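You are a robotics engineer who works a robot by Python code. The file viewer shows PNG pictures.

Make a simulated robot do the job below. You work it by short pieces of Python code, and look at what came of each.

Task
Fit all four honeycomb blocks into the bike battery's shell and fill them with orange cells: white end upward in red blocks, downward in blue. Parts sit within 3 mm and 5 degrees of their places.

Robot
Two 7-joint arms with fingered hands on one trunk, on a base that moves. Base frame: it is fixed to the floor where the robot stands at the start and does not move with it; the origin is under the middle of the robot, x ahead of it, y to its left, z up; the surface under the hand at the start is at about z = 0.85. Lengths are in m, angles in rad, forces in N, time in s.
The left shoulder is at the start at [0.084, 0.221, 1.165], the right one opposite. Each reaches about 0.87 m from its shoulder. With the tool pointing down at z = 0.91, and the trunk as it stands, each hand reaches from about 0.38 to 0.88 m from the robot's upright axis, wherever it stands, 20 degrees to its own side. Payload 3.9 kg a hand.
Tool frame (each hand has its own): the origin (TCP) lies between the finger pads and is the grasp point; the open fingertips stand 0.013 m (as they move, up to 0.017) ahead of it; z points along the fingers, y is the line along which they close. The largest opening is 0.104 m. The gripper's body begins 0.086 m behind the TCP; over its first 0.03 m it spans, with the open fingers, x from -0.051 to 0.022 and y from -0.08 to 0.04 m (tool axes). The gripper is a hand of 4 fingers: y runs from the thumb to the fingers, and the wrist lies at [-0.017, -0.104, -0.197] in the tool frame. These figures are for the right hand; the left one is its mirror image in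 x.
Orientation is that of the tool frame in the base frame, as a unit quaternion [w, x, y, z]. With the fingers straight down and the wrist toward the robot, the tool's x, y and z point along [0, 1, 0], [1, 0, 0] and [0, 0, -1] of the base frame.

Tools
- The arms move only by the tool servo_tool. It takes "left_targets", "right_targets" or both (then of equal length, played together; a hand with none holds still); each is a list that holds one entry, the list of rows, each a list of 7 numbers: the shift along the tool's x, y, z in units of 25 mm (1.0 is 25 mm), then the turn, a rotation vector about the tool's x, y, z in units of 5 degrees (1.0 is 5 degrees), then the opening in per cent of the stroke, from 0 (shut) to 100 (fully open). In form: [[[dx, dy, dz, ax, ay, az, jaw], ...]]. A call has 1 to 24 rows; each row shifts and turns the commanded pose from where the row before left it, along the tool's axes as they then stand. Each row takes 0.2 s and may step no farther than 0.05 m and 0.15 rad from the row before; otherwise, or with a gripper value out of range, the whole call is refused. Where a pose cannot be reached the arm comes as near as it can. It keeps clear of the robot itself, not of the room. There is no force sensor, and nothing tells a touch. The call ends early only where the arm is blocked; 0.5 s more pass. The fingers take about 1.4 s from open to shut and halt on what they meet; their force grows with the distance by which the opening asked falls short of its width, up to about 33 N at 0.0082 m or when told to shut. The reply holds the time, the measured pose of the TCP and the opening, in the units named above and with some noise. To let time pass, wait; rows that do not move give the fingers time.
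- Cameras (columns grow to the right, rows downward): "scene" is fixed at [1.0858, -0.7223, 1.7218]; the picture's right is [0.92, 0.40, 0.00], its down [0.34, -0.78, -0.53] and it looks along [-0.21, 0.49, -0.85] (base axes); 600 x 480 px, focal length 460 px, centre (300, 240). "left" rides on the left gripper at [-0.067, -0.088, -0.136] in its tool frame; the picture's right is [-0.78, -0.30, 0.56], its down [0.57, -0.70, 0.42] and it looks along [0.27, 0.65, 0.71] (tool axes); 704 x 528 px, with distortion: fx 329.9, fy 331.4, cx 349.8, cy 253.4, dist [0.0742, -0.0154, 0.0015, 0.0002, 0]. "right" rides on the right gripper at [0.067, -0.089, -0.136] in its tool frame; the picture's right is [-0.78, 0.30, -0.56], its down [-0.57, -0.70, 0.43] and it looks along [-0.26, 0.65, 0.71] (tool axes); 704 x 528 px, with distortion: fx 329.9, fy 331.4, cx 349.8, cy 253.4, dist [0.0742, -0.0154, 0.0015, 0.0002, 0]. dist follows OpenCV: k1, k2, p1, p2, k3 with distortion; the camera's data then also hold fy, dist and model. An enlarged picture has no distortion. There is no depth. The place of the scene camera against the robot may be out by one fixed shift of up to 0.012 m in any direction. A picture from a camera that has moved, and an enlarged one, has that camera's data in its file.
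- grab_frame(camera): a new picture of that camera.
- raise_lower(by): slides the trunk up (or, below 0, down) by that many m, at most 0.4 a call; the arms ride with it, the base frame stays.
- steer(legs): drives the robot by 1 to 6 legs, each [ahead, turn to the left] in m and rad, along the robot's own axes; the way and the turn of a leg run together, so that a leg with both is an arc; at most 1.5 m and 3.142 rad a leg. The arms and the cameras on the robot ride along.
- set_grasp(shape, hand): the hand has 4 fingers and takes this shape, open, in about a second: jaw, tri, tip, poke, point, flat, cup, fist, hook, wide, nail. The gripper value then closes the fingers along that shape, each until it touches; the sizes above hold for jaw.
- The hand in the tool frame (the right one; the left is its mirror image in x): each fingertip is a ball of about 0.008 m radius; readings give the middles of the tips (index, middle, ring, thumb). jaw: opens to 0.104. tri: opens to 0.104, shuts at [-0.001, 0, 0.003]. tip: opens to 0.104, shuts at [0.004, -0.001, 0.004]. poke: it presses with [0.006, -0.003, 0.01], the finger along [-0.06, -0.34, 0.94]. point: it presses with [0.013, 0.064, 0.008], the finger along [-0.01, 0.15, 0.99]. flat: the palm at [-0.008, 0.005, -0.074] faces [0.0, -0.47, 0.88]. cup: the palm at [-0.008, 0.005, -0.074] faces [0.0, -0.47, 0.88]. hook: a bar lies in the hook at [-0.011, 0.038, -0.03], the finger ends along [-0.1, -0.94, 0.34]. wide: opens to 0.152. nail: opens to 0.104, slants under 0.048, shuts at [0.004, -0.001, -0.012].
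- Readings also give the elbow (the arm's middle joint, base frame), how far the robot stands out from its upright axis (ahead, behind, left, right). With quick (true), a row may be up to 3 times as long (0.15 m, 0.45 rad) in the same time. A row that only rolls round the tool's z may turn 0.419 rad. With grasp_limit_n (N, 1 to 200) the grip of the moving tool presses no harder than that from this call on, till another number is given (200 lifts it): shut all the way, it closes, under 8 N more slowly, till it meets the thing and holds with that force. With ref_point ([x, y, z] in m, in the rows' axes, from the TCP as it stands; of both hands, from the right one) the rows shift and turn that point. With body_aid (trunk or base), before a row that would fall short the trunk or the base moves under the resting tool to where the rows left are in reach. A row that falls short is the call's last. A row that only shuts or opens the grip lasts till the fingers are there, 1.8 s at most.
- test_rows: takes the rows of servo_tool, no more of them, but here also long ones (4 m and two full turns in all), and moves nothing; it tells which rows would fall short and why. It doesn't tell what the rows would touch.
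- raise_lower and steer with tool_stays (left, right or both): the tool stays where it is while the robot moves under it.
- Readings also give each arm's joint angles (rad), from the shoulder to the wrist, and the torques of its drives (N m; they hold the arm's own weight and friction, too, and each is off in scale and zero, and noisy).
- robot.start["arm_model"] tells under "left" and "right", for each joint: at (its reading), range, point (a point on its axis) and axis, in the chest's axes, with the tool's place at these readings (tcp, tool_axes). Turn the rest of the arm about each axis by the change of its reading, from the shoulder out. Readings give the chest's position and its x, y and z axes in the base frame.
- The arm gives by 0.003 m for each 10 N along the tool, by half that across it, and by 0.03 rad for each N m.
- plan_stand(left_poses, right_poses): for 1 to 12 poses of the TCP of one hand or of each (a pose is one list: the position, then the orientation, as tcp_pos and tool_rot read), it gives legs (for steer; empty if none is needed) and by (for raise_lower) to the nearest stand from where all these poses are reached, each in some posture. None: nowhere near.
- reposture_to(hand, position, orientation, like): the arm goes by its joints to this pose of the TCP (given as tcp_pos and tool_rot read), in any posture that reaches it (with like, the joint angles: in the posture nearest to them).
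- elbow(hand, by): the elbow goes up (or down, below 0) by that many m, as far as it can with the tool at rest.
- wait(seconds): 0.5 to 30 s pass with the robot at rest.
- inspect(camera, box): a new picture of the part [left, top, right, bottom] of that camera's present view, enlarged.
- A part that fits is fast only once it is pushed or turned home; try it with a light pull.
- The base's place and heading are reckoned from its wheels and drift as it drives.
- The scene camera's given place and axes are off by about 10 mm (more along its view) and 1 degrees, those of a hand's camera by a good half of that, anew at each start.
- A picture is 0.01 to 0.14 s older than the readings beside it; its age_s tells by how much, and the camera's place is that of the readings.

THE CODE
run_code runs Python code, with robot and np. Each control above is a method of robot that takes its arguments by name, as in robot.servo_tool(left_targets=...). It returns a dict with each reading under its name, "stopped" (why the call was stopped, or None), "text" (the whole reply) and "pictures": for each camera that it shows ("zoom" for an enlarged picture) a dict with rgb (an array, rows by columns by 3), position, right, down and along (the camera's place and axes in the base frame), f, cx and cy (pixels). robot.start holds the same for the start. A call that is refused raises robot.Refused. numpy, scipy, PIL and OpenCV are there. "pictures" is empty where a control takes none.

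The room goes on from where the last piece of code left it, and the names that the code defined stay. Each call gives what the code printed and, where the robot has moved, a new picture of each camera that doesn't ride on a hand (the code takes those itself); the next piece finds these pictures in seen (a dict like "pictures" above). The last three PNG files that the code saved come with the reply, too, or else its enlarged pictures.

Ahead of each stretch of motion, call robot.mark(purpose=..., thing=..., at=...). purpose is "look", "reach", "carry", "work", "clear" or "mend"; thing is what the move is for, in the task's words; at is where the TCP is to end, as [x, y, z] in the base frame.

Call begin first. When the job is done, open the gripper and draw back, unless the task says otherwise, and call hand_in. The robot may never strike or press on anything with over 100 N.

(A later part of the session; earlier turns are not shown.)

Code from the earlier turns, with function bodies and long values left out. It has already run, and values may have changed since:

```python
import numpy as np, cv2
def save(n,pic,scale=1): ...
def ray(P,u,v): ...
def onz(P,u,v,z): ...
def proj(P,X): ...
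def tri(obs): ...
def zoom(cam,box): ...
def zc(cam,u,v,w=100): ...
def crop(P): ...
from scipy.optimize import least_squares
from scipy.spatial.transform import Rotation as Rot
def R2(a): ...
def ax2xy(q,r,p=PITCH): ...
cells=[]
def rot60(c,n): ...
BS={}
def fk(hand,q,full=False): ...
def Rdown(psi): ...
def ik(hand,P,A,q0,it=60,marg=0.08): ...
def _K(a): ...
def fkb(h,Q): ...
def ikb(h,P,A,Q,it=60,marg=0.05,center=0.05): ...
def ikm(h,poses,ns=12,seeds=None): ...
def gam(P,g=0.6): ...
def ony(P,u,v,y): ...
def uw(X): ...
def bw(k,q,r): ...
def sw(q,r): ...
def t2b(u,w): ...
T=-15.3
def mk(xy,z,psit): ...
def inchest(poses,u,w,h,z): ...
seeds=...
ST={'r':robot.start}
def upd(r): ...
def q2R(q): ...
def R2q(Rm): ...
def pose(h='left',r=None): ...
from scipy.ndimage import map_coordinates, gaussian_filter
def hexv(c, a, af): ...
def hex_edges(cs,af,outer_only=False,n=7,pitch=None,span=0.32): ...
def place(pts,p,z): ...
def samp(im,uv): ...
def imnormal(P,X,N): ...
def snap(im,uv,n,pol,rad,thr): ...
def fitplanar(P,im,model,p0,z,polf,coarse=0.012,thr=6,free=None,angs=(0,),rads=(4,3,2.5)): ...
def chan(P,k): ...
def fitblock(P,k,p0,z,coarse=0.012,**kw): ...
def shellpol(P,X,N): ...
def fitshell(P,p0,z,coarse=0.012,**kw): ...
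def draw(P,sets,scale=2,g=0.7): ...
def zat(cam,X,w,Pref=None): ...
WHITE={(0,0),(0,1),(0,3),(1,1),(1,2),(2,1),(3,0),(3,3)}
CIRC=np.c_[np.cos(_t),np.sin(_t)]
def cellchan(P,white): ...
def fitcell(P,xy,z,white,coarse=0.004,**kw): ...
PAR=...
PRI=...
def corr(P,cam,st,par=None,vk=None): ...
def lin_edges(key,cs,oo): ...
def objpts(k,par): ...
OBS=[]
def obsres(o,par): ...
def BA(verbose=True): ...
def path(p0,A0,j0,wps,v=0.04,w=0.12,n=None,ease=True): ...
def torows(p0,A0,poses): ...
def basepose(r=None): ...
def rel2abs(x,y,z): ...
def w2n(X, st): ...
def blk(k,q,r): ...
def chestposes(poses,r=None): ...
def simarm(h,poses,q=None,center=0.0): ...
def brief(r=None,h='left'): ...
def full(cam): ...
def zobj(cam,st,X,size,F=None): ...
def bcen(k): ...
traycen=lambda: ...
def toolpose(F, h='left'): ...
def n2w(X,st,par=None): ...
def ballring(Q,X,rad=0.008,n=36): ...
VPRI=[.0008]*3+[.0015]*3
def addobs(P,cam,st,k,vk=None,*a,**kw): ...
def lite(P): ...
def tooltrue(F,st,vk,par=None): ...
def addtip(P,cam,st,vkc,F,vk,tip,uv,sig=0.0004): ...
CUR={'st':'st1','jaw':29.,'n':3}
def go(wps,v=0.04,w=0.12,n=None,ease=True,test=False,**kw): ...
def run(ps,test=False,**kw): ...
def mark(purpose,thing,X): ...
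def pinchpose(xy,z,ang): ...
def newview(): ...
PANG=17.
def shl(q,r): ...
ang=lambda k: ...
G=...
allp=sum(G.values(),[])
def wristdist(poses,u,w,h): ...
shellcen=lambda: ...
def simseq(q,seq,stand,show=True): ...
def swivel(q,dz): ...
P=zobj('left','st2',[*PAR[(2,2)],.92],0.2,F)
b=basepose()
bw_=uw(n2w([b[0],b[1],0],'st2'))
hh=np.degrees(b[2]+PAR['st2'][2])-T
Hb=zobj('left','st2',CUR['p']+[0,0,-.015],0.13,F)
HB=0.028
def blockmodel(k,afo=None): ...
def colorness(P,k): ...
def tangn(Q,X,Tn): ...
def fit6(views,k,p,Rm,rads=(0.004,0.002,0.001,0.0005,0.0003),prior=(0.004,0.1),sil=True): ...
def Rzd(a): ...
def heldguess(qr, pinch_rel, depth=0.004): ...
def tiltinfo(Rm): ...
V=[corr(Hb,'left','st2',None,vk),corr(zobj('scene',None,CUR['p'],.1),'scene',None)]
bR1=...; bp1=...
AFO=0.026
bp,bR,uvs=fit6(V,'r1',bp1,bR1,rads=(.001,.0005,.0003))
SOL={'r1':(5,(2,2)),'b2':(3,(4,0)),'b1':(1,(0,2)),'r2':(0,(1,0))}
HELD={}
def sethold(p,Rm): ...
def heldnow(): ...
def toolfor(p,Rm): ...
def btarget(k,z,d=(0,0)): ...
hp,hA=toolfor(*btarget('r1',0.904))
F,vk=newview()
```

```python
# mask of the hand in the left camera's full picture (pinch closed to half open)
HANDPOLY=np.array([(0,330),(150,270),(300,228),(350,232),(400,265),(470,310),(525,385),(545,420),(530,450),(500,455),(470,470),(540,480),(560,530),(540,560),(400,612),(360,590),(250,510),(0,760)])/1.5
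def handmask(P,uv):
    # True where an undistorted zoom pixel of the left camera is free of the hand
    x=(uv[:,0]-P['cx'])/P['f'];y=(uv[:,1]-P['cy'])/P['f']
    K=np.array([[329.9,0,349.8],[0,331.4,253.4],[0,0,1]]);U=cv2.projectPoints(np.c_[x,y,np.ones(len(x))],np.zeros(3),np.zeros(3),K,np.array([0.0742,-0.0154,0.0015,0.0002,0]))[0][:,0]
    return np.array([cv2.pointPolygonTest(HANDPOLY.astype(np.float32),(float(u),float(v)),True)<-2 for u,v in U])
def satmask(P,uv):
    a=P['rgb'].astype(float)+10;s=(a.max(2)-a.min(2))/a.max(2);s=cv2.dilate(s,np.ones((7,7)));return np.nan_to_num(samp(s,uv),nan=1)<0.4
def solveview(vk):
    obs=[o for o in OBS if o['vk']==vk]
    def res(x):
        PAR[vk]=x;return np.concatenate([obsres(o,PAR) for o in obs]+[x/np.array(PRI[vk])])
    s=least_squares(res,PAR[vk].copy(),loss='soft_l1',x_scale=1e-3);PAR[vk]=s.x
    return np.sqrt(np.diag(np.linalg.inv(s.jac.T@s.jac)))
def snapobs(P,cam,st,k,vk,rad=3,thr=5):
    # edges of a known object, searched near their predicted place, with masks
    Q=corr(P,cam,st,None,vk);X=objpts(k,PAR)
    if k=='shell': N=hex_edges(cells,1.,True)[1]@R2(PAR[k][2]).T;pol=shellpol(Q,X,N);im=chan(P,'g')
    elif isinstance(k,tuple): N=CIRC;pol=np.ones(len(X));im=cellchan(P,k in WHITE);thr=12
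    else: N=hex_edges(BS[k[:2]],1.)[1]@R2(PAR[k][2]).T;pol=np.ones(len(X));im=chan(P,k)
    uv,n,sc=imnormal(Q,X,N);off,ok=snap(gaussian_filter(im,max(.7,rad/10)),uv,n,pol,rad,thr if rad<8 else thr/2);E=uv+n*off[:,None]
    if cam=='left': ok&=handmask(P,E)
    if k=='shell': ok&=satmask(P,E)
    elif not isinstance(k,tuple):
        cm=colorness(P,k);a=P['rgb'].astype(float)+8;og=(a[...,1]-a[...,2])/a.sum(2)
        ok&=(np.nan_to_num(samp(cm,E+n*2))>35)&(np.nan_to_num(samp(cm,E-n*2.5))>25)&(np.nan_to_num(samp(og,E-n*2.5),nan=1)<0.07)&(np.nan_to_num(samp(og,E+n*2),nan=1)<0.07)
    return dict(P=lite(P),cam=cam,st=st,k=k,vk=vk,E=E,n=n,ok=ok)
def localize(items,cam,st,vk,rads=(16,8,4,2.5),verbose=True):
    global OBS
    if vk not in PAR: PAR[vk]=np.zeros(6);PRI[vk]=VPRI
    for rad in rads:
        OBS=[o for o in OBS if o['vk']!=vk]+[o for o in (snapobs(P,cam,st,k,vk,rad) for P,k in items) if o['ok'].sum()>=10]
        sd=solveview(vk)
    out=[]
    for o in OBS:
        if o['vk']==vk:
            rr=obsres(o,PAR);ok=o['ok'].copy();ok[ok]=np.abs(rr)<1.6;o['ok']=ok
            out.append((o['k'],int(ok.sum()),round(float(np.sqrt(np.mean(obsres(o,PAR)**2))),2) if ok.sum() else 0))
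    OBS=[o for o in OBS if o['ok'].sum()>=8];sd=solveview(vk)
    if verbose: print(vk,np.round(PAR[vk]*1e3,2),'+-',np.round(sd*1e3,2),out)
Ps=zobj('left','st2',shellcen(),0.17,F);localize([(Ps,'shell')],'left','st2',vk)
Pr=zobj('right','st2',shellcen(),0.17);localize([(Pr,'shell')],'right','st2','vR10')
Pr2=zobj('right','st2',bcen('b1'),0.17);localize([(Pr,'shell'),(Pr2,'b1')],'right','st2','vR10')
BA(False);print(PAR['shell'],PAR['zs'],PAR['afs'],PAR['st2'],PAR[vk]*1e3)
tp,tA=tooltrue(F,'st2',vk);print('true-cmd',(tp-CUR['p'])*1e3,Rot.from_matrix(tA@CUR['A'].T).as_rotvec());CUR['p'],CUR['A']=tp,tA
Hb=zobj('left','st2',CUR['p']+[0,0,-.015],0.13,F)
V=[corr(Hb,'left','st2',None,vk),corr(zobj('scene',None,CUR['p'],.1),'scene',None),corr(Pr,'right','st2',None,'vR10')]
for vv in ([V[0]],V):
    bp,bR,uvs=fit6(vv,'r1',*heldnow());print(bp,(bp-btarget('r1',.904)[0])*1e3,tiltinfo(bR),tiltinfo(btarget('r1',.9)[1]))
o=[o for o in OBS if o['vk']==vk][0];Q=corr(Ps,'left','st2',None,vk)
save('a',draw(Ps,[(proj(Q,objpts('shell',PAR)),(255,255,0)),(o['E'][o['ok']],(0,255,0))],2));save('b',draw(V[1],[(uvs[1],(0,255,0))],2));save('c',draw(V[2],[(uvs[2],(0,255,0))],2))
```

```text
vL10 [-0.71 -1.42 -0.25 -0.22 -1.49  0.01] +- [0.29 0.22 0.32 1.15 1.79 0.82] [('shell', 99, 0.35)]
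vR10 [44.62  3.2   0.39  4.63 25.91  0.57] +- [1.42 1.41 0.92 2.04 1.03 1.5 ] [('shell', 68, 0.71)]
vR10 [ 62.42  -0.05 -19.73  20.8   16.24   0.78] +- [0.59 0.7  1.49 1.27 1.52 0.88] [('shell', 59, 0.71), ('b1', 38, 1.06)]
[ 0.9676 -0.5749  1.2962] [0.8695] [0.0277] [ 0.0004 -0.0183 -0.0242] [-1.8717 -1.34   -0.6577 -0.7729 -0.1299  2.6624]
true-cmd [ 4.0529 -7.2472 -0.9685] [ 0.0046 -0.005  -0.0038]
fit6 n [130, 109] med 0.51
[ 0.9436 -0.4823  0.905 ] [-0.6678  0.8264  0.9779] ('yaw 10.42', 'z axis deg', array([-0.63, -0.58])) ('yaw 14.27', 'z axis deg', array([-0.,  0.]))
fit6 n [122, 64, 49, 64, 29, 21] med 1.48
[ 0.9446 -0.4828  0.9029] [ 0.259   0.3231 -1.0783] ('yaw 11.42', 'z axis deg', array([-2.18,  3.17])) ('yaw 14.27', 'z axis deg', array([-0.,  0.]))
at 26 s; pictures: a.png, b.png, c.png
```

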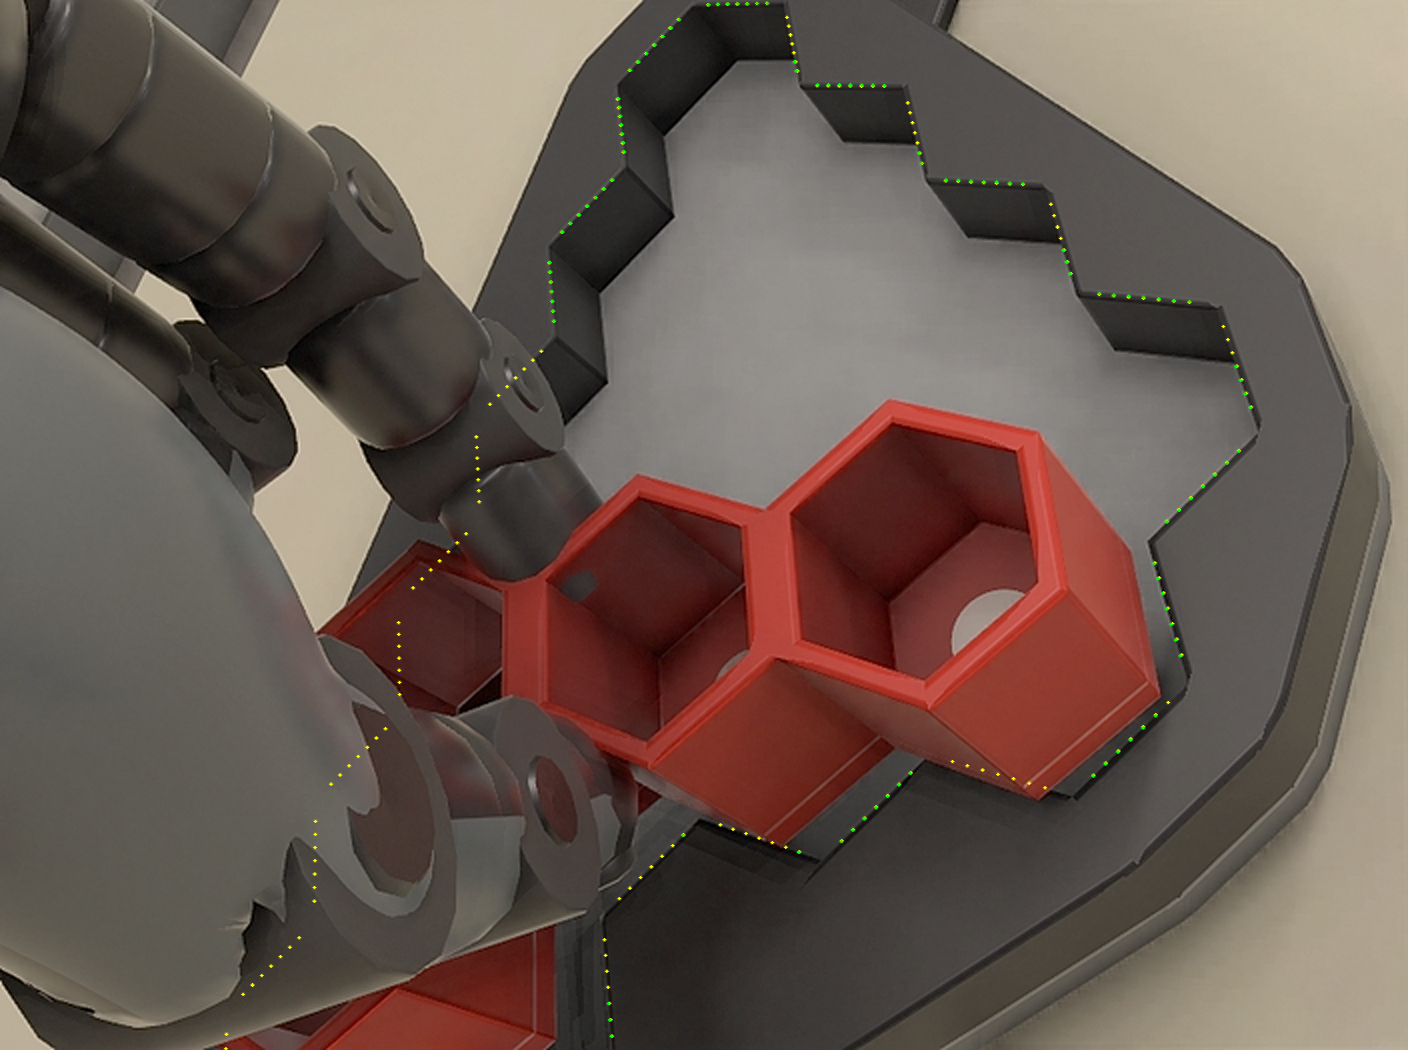

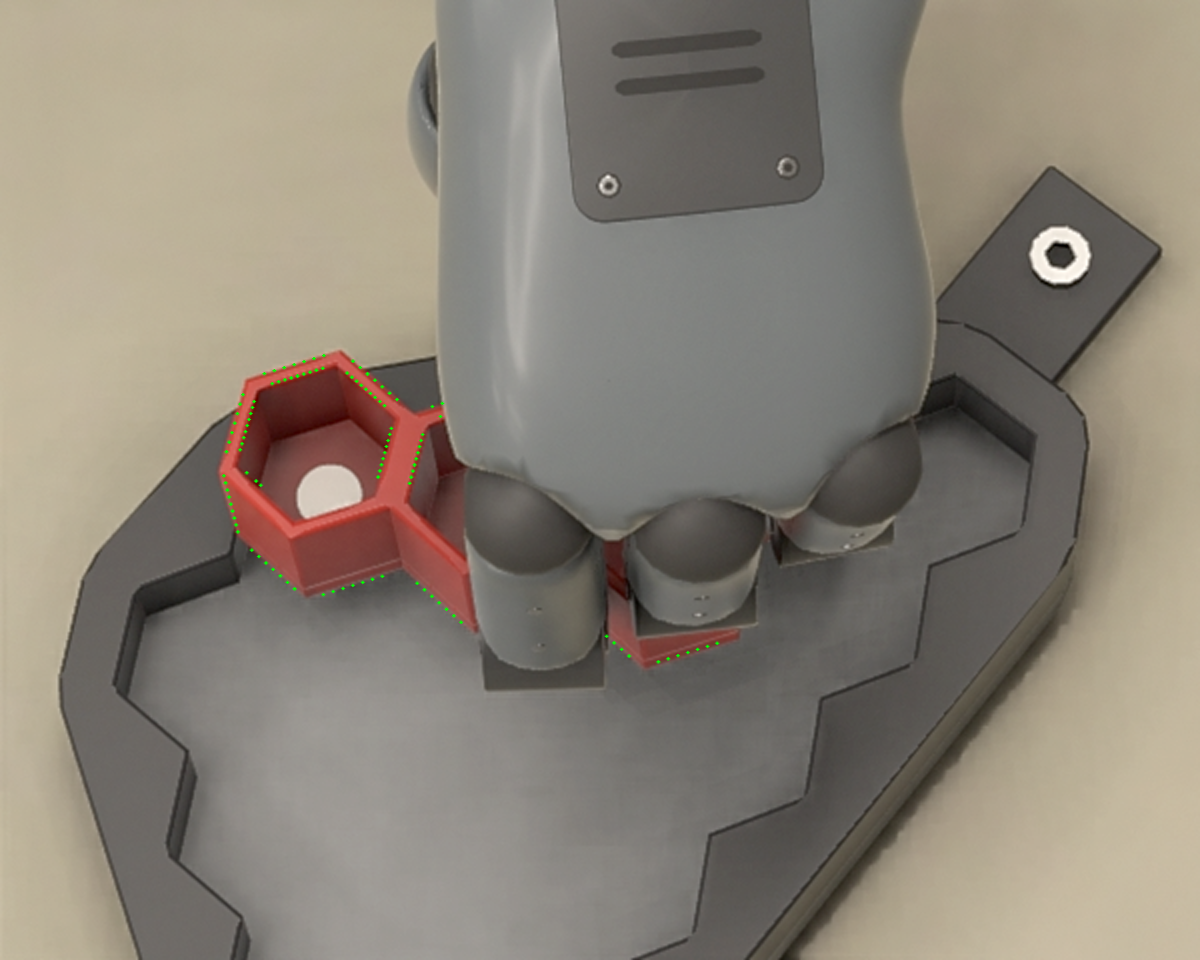

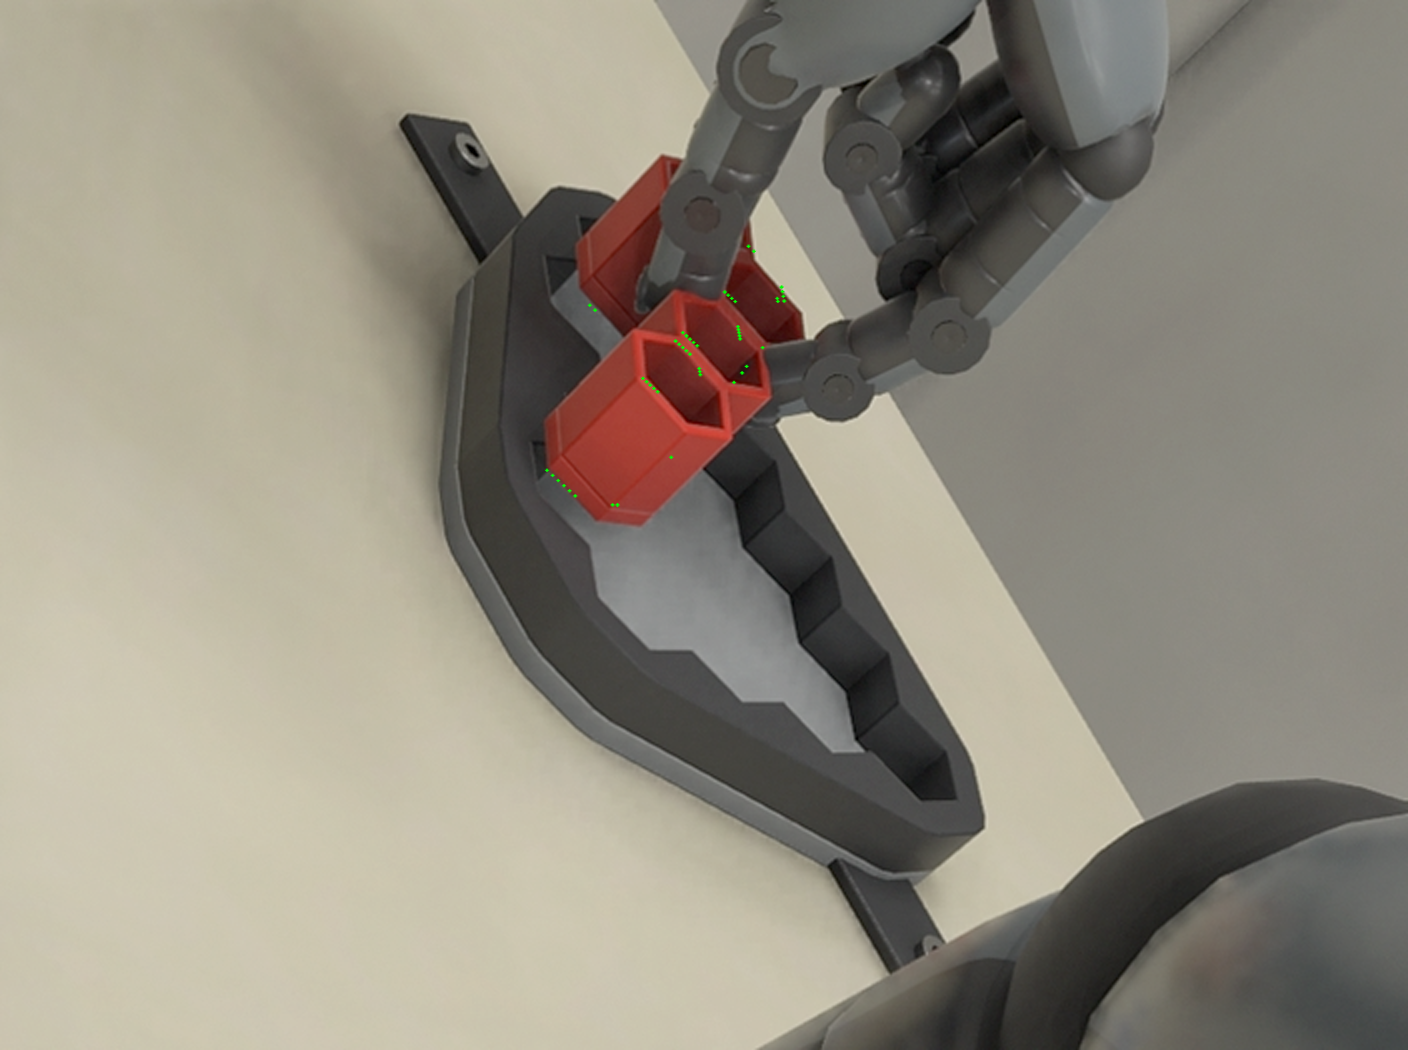

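```python
OBS=[o for o in OBS if o['vk']!='vR10'];PAR['vR10']=np.zeros(6);BA(False);print(PAR['shell'],PAR['zs'],PAR['st2'])
addobs(Pr2,'right','st2','b1','vR10',.008);addobs(Pr,'right','st2','shell','vR10',.008)
BA(False);localize([(Ps,'shell')],'left','st2',vk,rads=(4,2.5));_=BA()
tp,tA=tooltrue(F,'st2',vk);print('true-cmd',(tp-hp)*1e3,Rot.from_matrix(tA@hA.T).as_rotvec());CUR['p'],CUR['A']=tp,tA
V=[corr(Hb,'left','st2',None,vk),corr(zobj('scene',None,CUR['p'],.1),'scene',None),corr(Pr,'right','st2',None,'vR10')]
bp,bR=heldnow()
for vv in ([V[0]],V[:2],V):
    bp,bR,uvs=fit6(vv,'r1',bp,bR,rads=(.003,.001,.0005,.0003) if len(vv)==1 else (.001,.0005,.0003));print(bp,(bp-btarget('r1',.904)[0])*1e3,tiltinfo(bR),tiltinfo(btarget('r1',.9)[1]))
save('a',draw(V[0],[(uvs[0],(0,255,0))],2));save('b',draw(V[1],[(uvs[1],(0,255,0))],2));save('c',draw(V[2],[(uvs[2],(0,255,0)),(proj(V[2],objpts('shell',PAR)),(255,255,0))],2))
```

```text
[ 0.9631 -0.5672  1.3011] [0.871] [-0.0049 -0.0142 -0.0184]
right b1 d mm [1.66 0.34] [2.6358 0.0218 0.0271] frac 1.0 rms 0.22 
right shell d mm [ 1.07 -0.8 ] [1.2991 0.027  0.0272] frac 0.58 rms 0.45 
vL10 [-0.3  -0.63 -0.21 -0.11 -1.74  0.1 ] +- [0.29 0.22 0.32 1.13 1.84 0.81] [('shell', 99, 0.34)]
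rms 0.185 worst [('left', 'vL6', 'r1', np.float64(0.52)), ('right', 'vR10', 'shell', np.float64(0.47)), ('scene', None, 'shell', np.float64(0.45)), ('left', 'vL8', 'shell', np.float64(0.44))]
left [ 2.86  3.37 -2.04  2.29  6.03  0.03] +- [0.65 0.6  0.68 1.09 0.92 1.36]
right [-3.27  3.76 -6.44  8.13  6.66  0.16] +- [0.87 0.85 1.13 1.25 1.06 1.47]
scene [ 15.11   3.51   4.56   4.76 -12.85  -2.08] +- [1.68 1.02 1.8  0.36 1.09 1.66]
st1 [-2.64 -7.14 -8.85] +- [0.74 0.86 1.18]
st2 [ -4.96 -13.92 -18.16] +- [0.92 1.05 1.43]
zb [878.92] +- [0.81]
zs [871.09] +- [0.81]
zc [924.89 924.7 ] +- [0.8 0.8]
pitch [27.] +- [0.04]
afi [21.97] +- [0.04]
afs [27.3] +- [0.06]
rc [8.49 5.09] +- [0.02 0.01]
shell [ 963.19 -566.87 1301.51] +- [1.23 1.28 2.01]
r1 [ 696.55 -182.35 1176.95] +- [0.79 0.83 2.06]
b2 [ 1076.34    40.71 -1811.16] +- [1.17 1.34 2.2 ]
b1 [ 749.04 -336.07 2637.72] +- [0.87 0.9  1.99]
r2 [1126.35 -156.12 1384.72] +- [1.15 1.37 2.15]
mnt [-0.01  0.05  0.02] +- [0.6  0.6  0.68]
r0 [ 726.34 -147.76 1444.6 ] +- [0.8  0.86 2.  ]
true-cmd [ 0.54   -0.7962 -0.1954] [ 0.0052 -0.0062 -0.0003]
fit6 n [130, 109] med 0.49
[ 0.94   -0.4763  0.9044] [0.3647 0.0638 0.4341] ('yaw 10.80', 'z axis deg', array([-0.7 , -0.63])) ('yaw 14.57', 'z axis deg', array([-0.,  0.]))
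fit6 n [128, 90, 64, 62] med 0.99
[ 0.9404 -0.4768  0.9035] [ 0.7641 -0.4288 -0.5088] ('yaw 10.83', 'z axis deg', array([-0.51, -0.73])) ('yaw 14.57', 'z axis deg', array([-0.,  0.]))
fit6 n [127, 89, 64, 62, 127, 91] med 1.0
[ 0.9404 -0.4767  0.9037] [ 0.6942 -0.3342 -0.2539] ('yaw 10.77', 'z axis deg', array([-0.47, -0.6 ])) ('yaw 14.57', 'z axis deg', array([-0.,  0.]))
at 26 s; pictures: a.png, b.png, c.png
```

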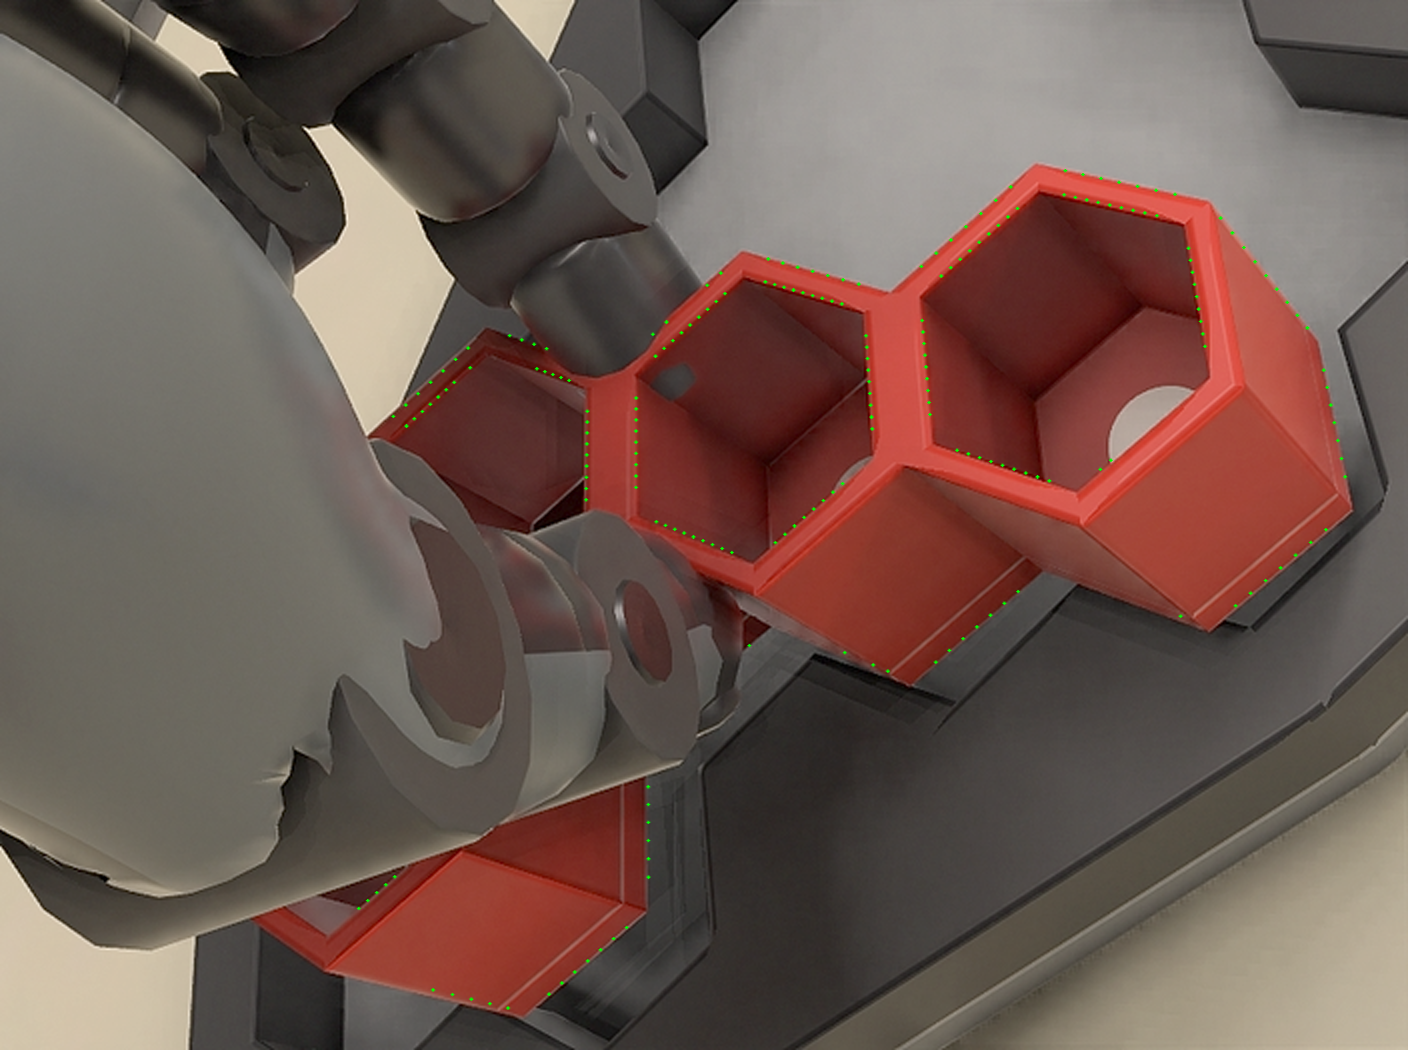

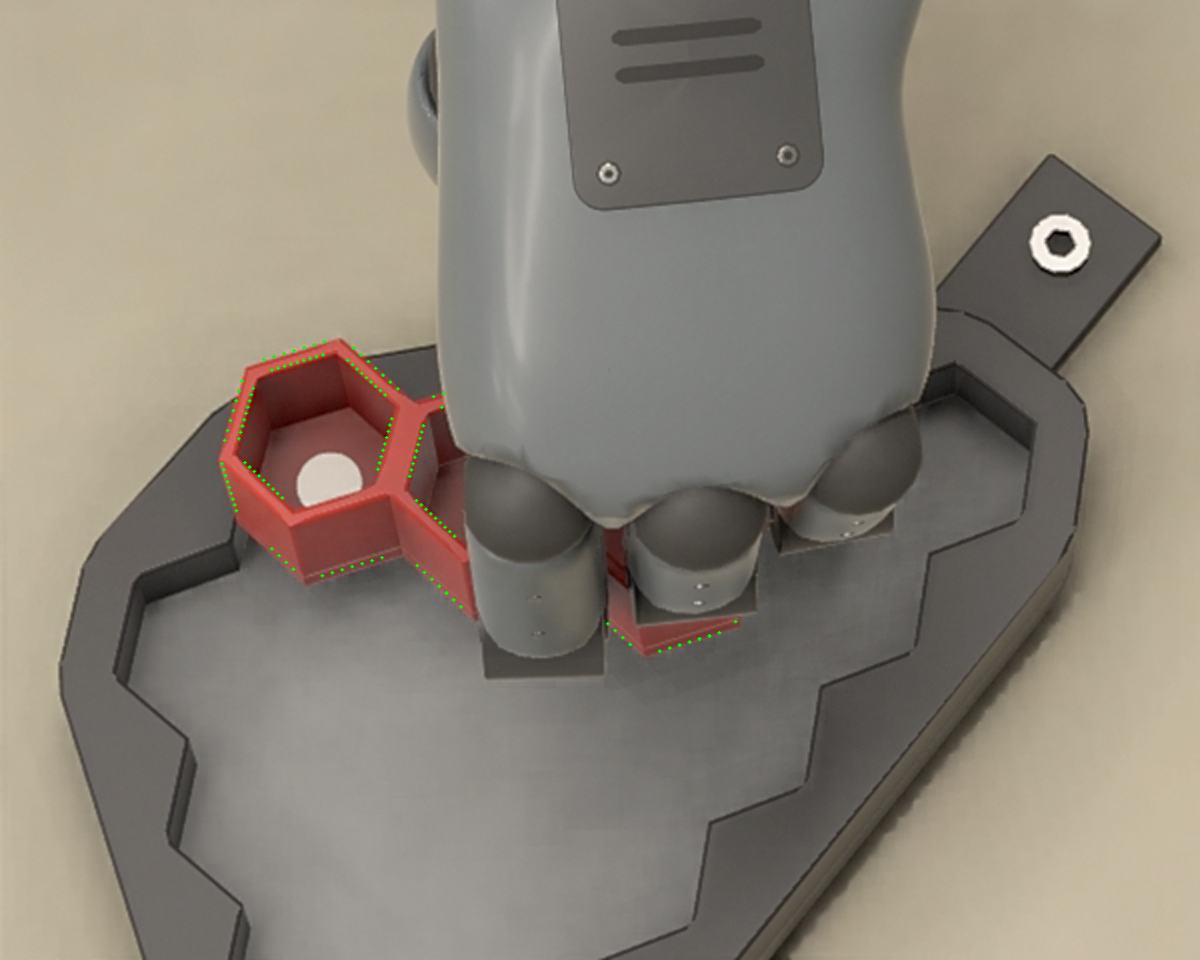

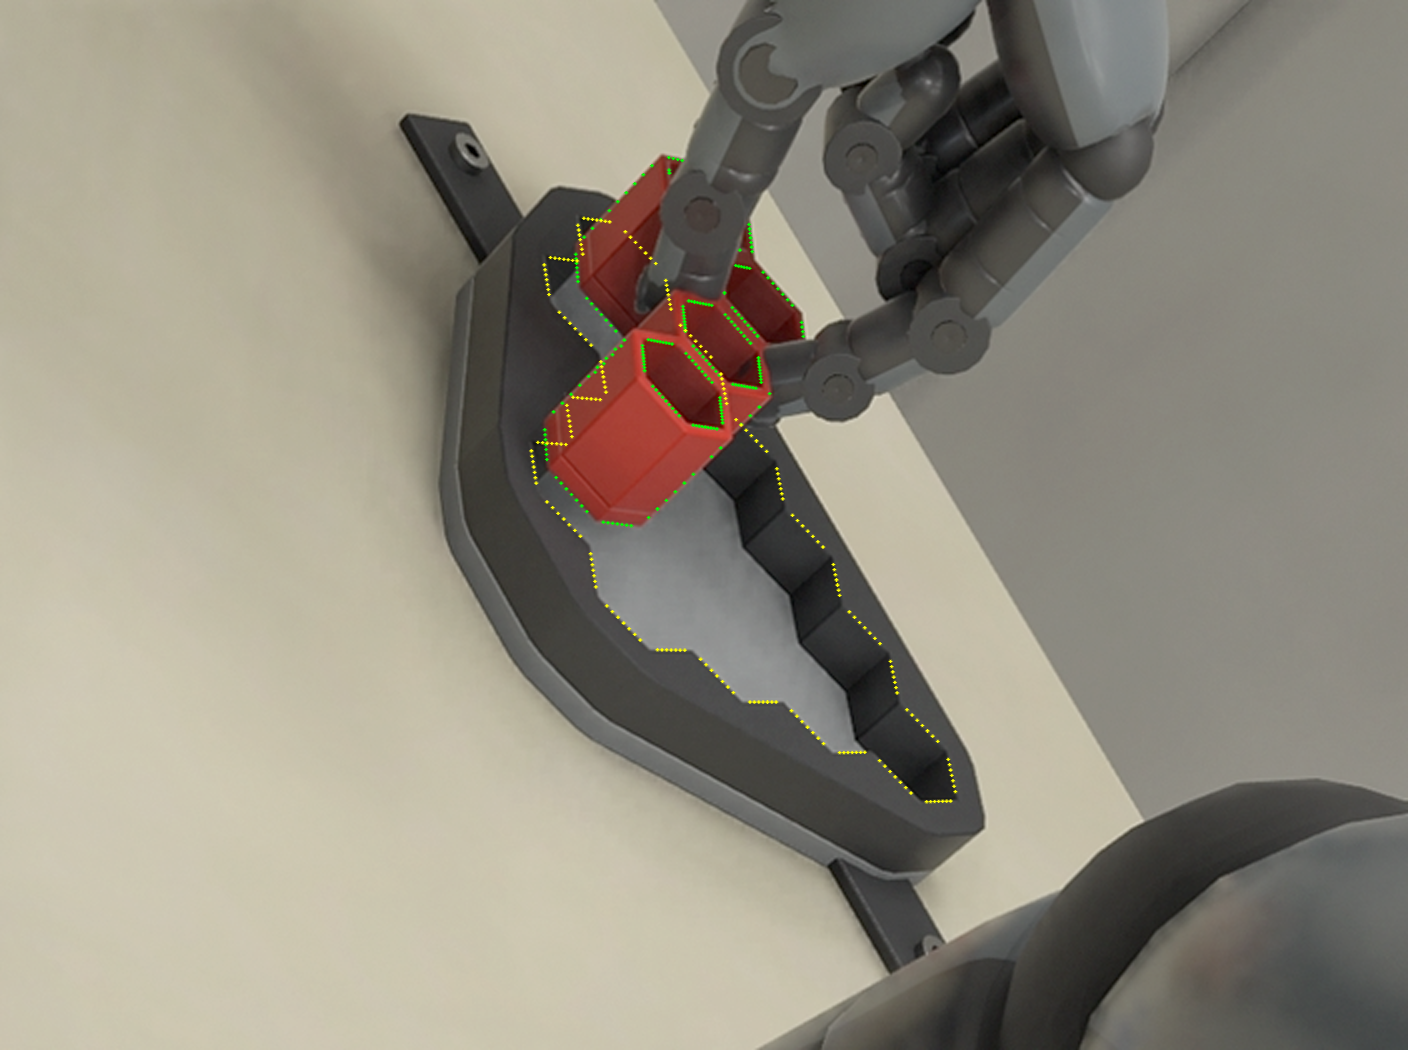

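```python
sethold(bp,bR)
def measure_block(k,extra=(),show=True):
    global F,vk,V,bp,bR,Ps
    F,vk=newview();st=CUR['st']
    Ps=zobj('left',st,shellcen(),0.17,F);items=[(Ps,'shell')]+[(Ps,e) for e in extra]
    localize(items,'left',st,vk,rads=(16,8,4,2.5))
    tp,tA=tooltrue(F,st,vk);print('true-cmd',np.round((tp-CUR['p'])*1e3,2),np.round(Rot.from_matrix(tA@CUR['A'].T).as_rotvec()*1e3,1));CUR['p'],CUR['A']=tp,tA
    Hb=zobj('left',st,heldnow()[0]+[0,0,-.012],0.14,F)
    V=[corr(Hb,'left',st,None,vk),corr(zobj('scene',None,CUR['p'],.1),'scene',None)]
    bp,bR=heldnow()
    for vv in ([V[0]],V):
        bp,bR,uvs=fit6(vv,k,bp,bR,rads=(.003,.0015,.001,.0005,.0003) if len(vv)==1 else (.001,.0005,.0003))
        print(' err mm',np.round((bp-btarget(k,0.884)[0])*1e3,2),'rot deg',np.round(np.degrees(Rot.from_matrix(bR@btarget(k,0)[1].T).as_rotvec()),2))
    sethold(bp,bR)
    if show: save('a',draw(V[0],[(uvs[0],(0,255,0))],1.5));save('b',draw(V[1],[(uvs[1],(0,255,0))],1.5))
hp,hA=toolfor(*btarget('r1',0.901))
go([(hp,hA,0)],n=2);brief();measure_block('r1')
```

```text
t 26.8 left [ 0.9629 -0.4547  0.9   ] psi -54.81 zaxis [-0.0278 -0.0382 -0.9989] w 0.0161 tips [-0.008, 0.0137, 0.0029] [-0.0001, -0.0132, 0.0031] 
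  q [0.375, 0.981, 0.07, 1.29, 0.908, -1.159, 0.068] elbow uw [0.6787 0.0651 1.0279] tau [16.36, 10.92, 5.7, 4.57, -1.31, 0.43, 0.04] chest [0.1791, -0.1191, 1.1594]
vL11 [-0.42 -0.27 -0.75  0.25 -4.37 -4.46] +- [0.33 0.23 0.33 1.31 2.07 1.13] [('shell', 93, 0.37)]
true-cmd [-0.32  0.51  1.03] [-4.3  3.2 -5.2]
fit6 n [137, 114] med 0.78
 err mm [-1.17 -0.55 18.88] rot deg [-1.39  0.27  4.79]
fit6 n [139, 106, 71, 66] med 0.86
 err mm [-0.69 -1.   17.93] rot deg [-1.59  0.38  4.64]
at 27 s; pictures: scene, a.png, b.png
```

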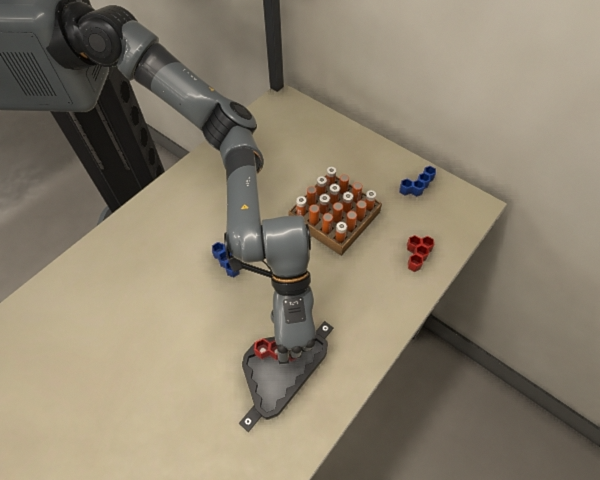

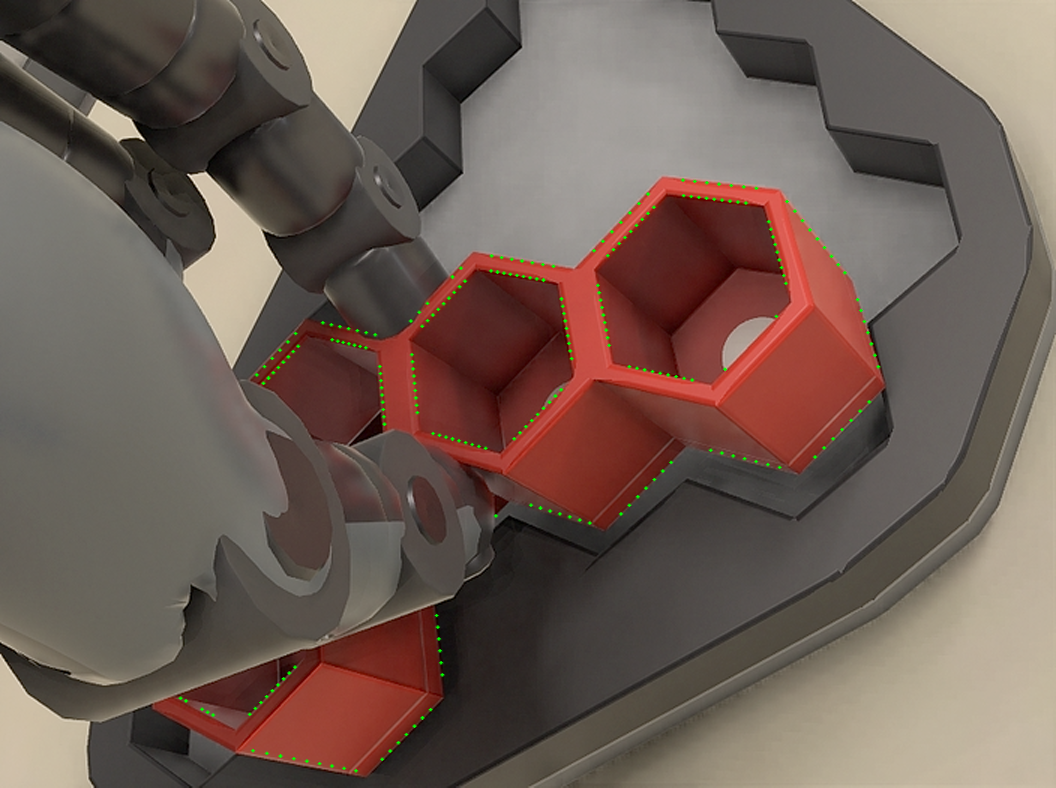

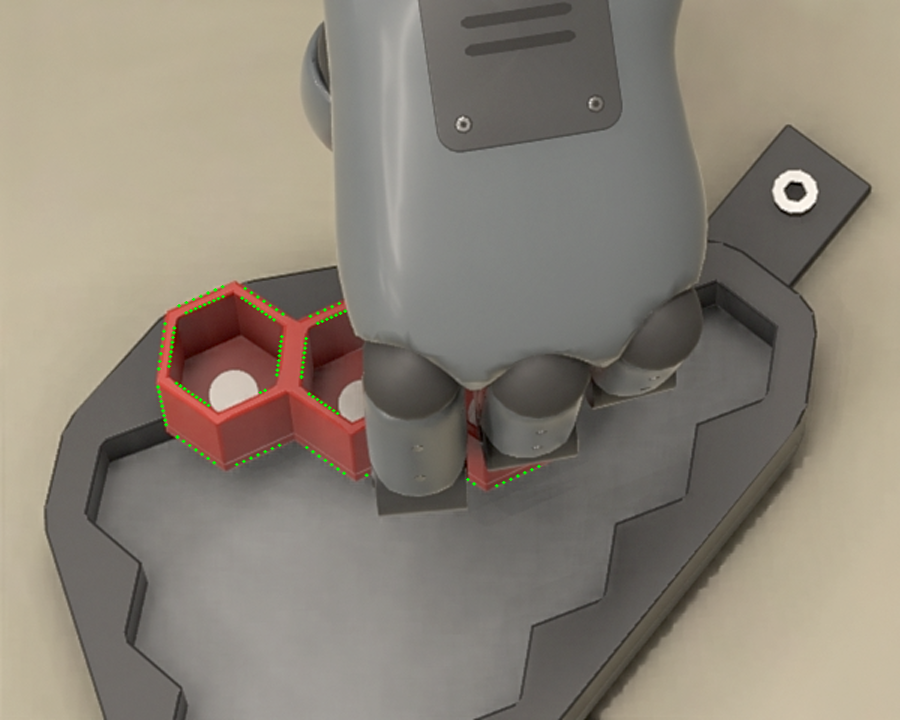

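```python
def inhand(k):
    F=full('left');Hb=zobj('left',CUR['st'],heldnow()[0]+[0,0,-.012],0.14,F);Q=corr(Hb,'left',CUR['st']);tp,tA=tooltrue(F,CUR['st'],None)
    p,Rm,_=fit6([Q],k,tp+tA@HELD['p'],tA@HELD['R'],rads=(.003,.0015,.001,.0005,.0003))
    print('in hand',np.round((tA.T@(p-tp)-HELD['p'])*1e3,2),np.round(np.degrees(Rot.from_matrix(tA.T@Rm@HELD['R'].T).as_rotvec()),2),ST['r']['left_grip_width'],ST['r']['left_fingertips'][0],ST['r']['left_fingertips'][3])
inhand('r1')
for i in range(2):
    upd(robot.wait(seconds=0.5));inhand('r1')
```

```text
fit6 n [141, 113] med 0.77
in hand [-0.14 -0.63 -0.96] [ 0.05  0.19 -0.14] 0.0161 [-0.008, 0.0137, 0.0029] [-0.0001, -0.0132, 0.0031]
fit6 n [140, 115] med 0.84
in hand [-0.15 -0.63 -0.97] [ 0.09  0.18 -0.16] 0.0161 [-0.008, 0.0137, 0.0029] [-0.0001, -0.0132, 0.0031]
fit6 n [141, 114] med 0.74
in hand [ 0.15 -0.96 -0.7 ] [-1.2  -0.02  0.73] 0.0151 [-0.008, 0.0137, 0.0029] [-0.0001, -0.0132, 0.0031]
at 28 s; pictures: scene, 164_zoom.png, 167_zoom.png, 170_zoom.png
```

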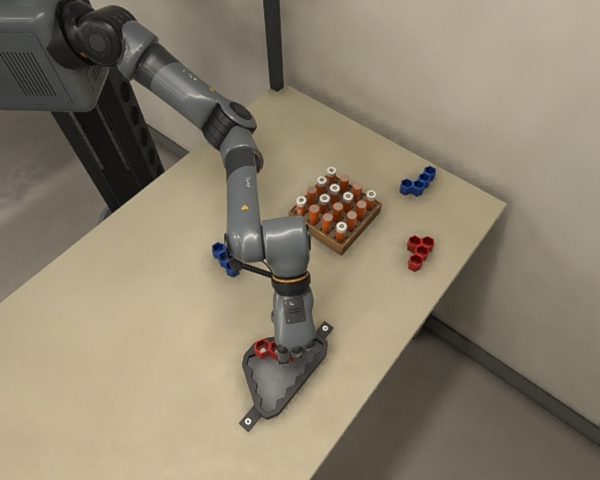

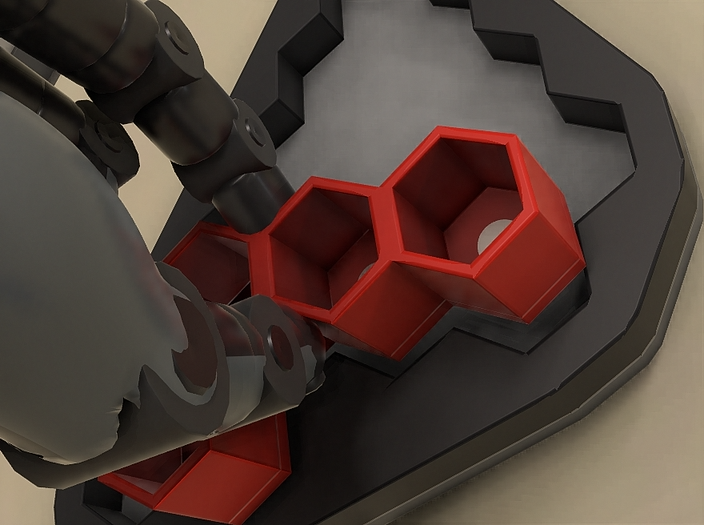

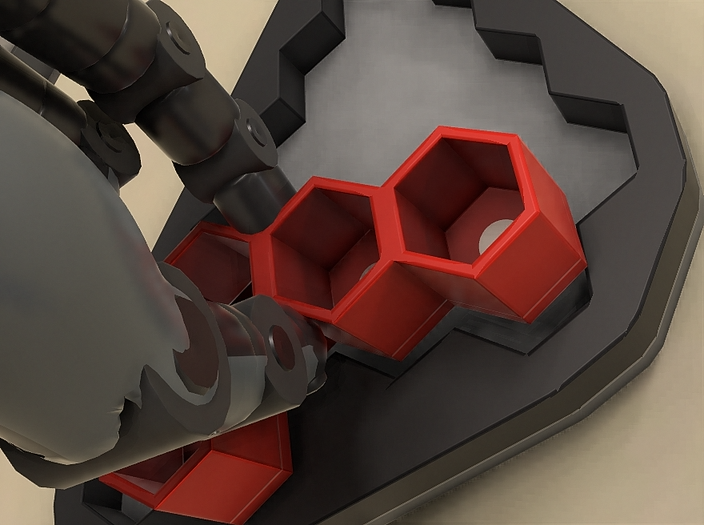

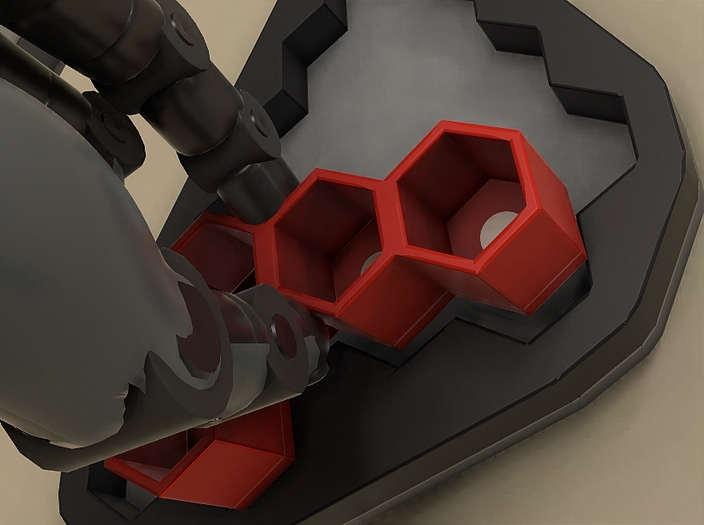

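```python
rdir=R2(PAR['shell'][2])@ax2xy(0,1,1.)
HELD['R']=Rot.from_rotvec([0,0,np.radians(1.0)]).as_matrix()@HELD['R']
a1=toolfor(*btarget('r1',0.900,-rdir*.0035));a2=toolfor(*btarget('r1',0.887,-rdir*.0035))
mark('carry','red honeycomb block',toolfor(*btarget('r1',0.884))[0])
run([(*a1,0)]+path(*a1,0,[(*a2,0)],n=2));brief();measure_block('r1')
save('c',gam(zobj('right','st2',CUR['p'],0.1)),1.5)
```

```text
t 28.7 left [ 0.9668 -0.4587  0.8849] psi -58.32 zaxis [-0.0173 -0.0049 -0.9998] w 0.0151 tips [-0.008, 0.0137, 0.0029] [-0.0001, -0.0132, 0.0031] 
  q [0.415, 0.974, 0.03, 1.218, 0.934, -1.145, -0.03] elbow uw [0.6816 0.0545 1.0294] tau [17.12, 11.02, 5.98, 4.63, -1.27, 0.53, 0.1] chest [0.1792, -0.1193, 1.1594]
vL12 [ 0.26  0.52 -0.72  0.54 -2.34  0.65] +- [0.3  0.23 0.36 1.48 2.04 1.08] [('shell', 72, 0.37)]
true-cmd [-0.45 -0.36 -0.51] [ 1.2 -3.1  5.6]
fit6 n [140, 79] med 0.55
 err mm [ 1.65 -1.99  3.17] rot deg [-1.02 -0.73  0.44]
fit6 n [137, 66, 69, 57] med 0.66
 err mm [ 2.13 -2.47  2.23] rot deg [-1.62 -0.89  0.29]
at 29 s; pictures: scene, a.png, b.png, c.png
```

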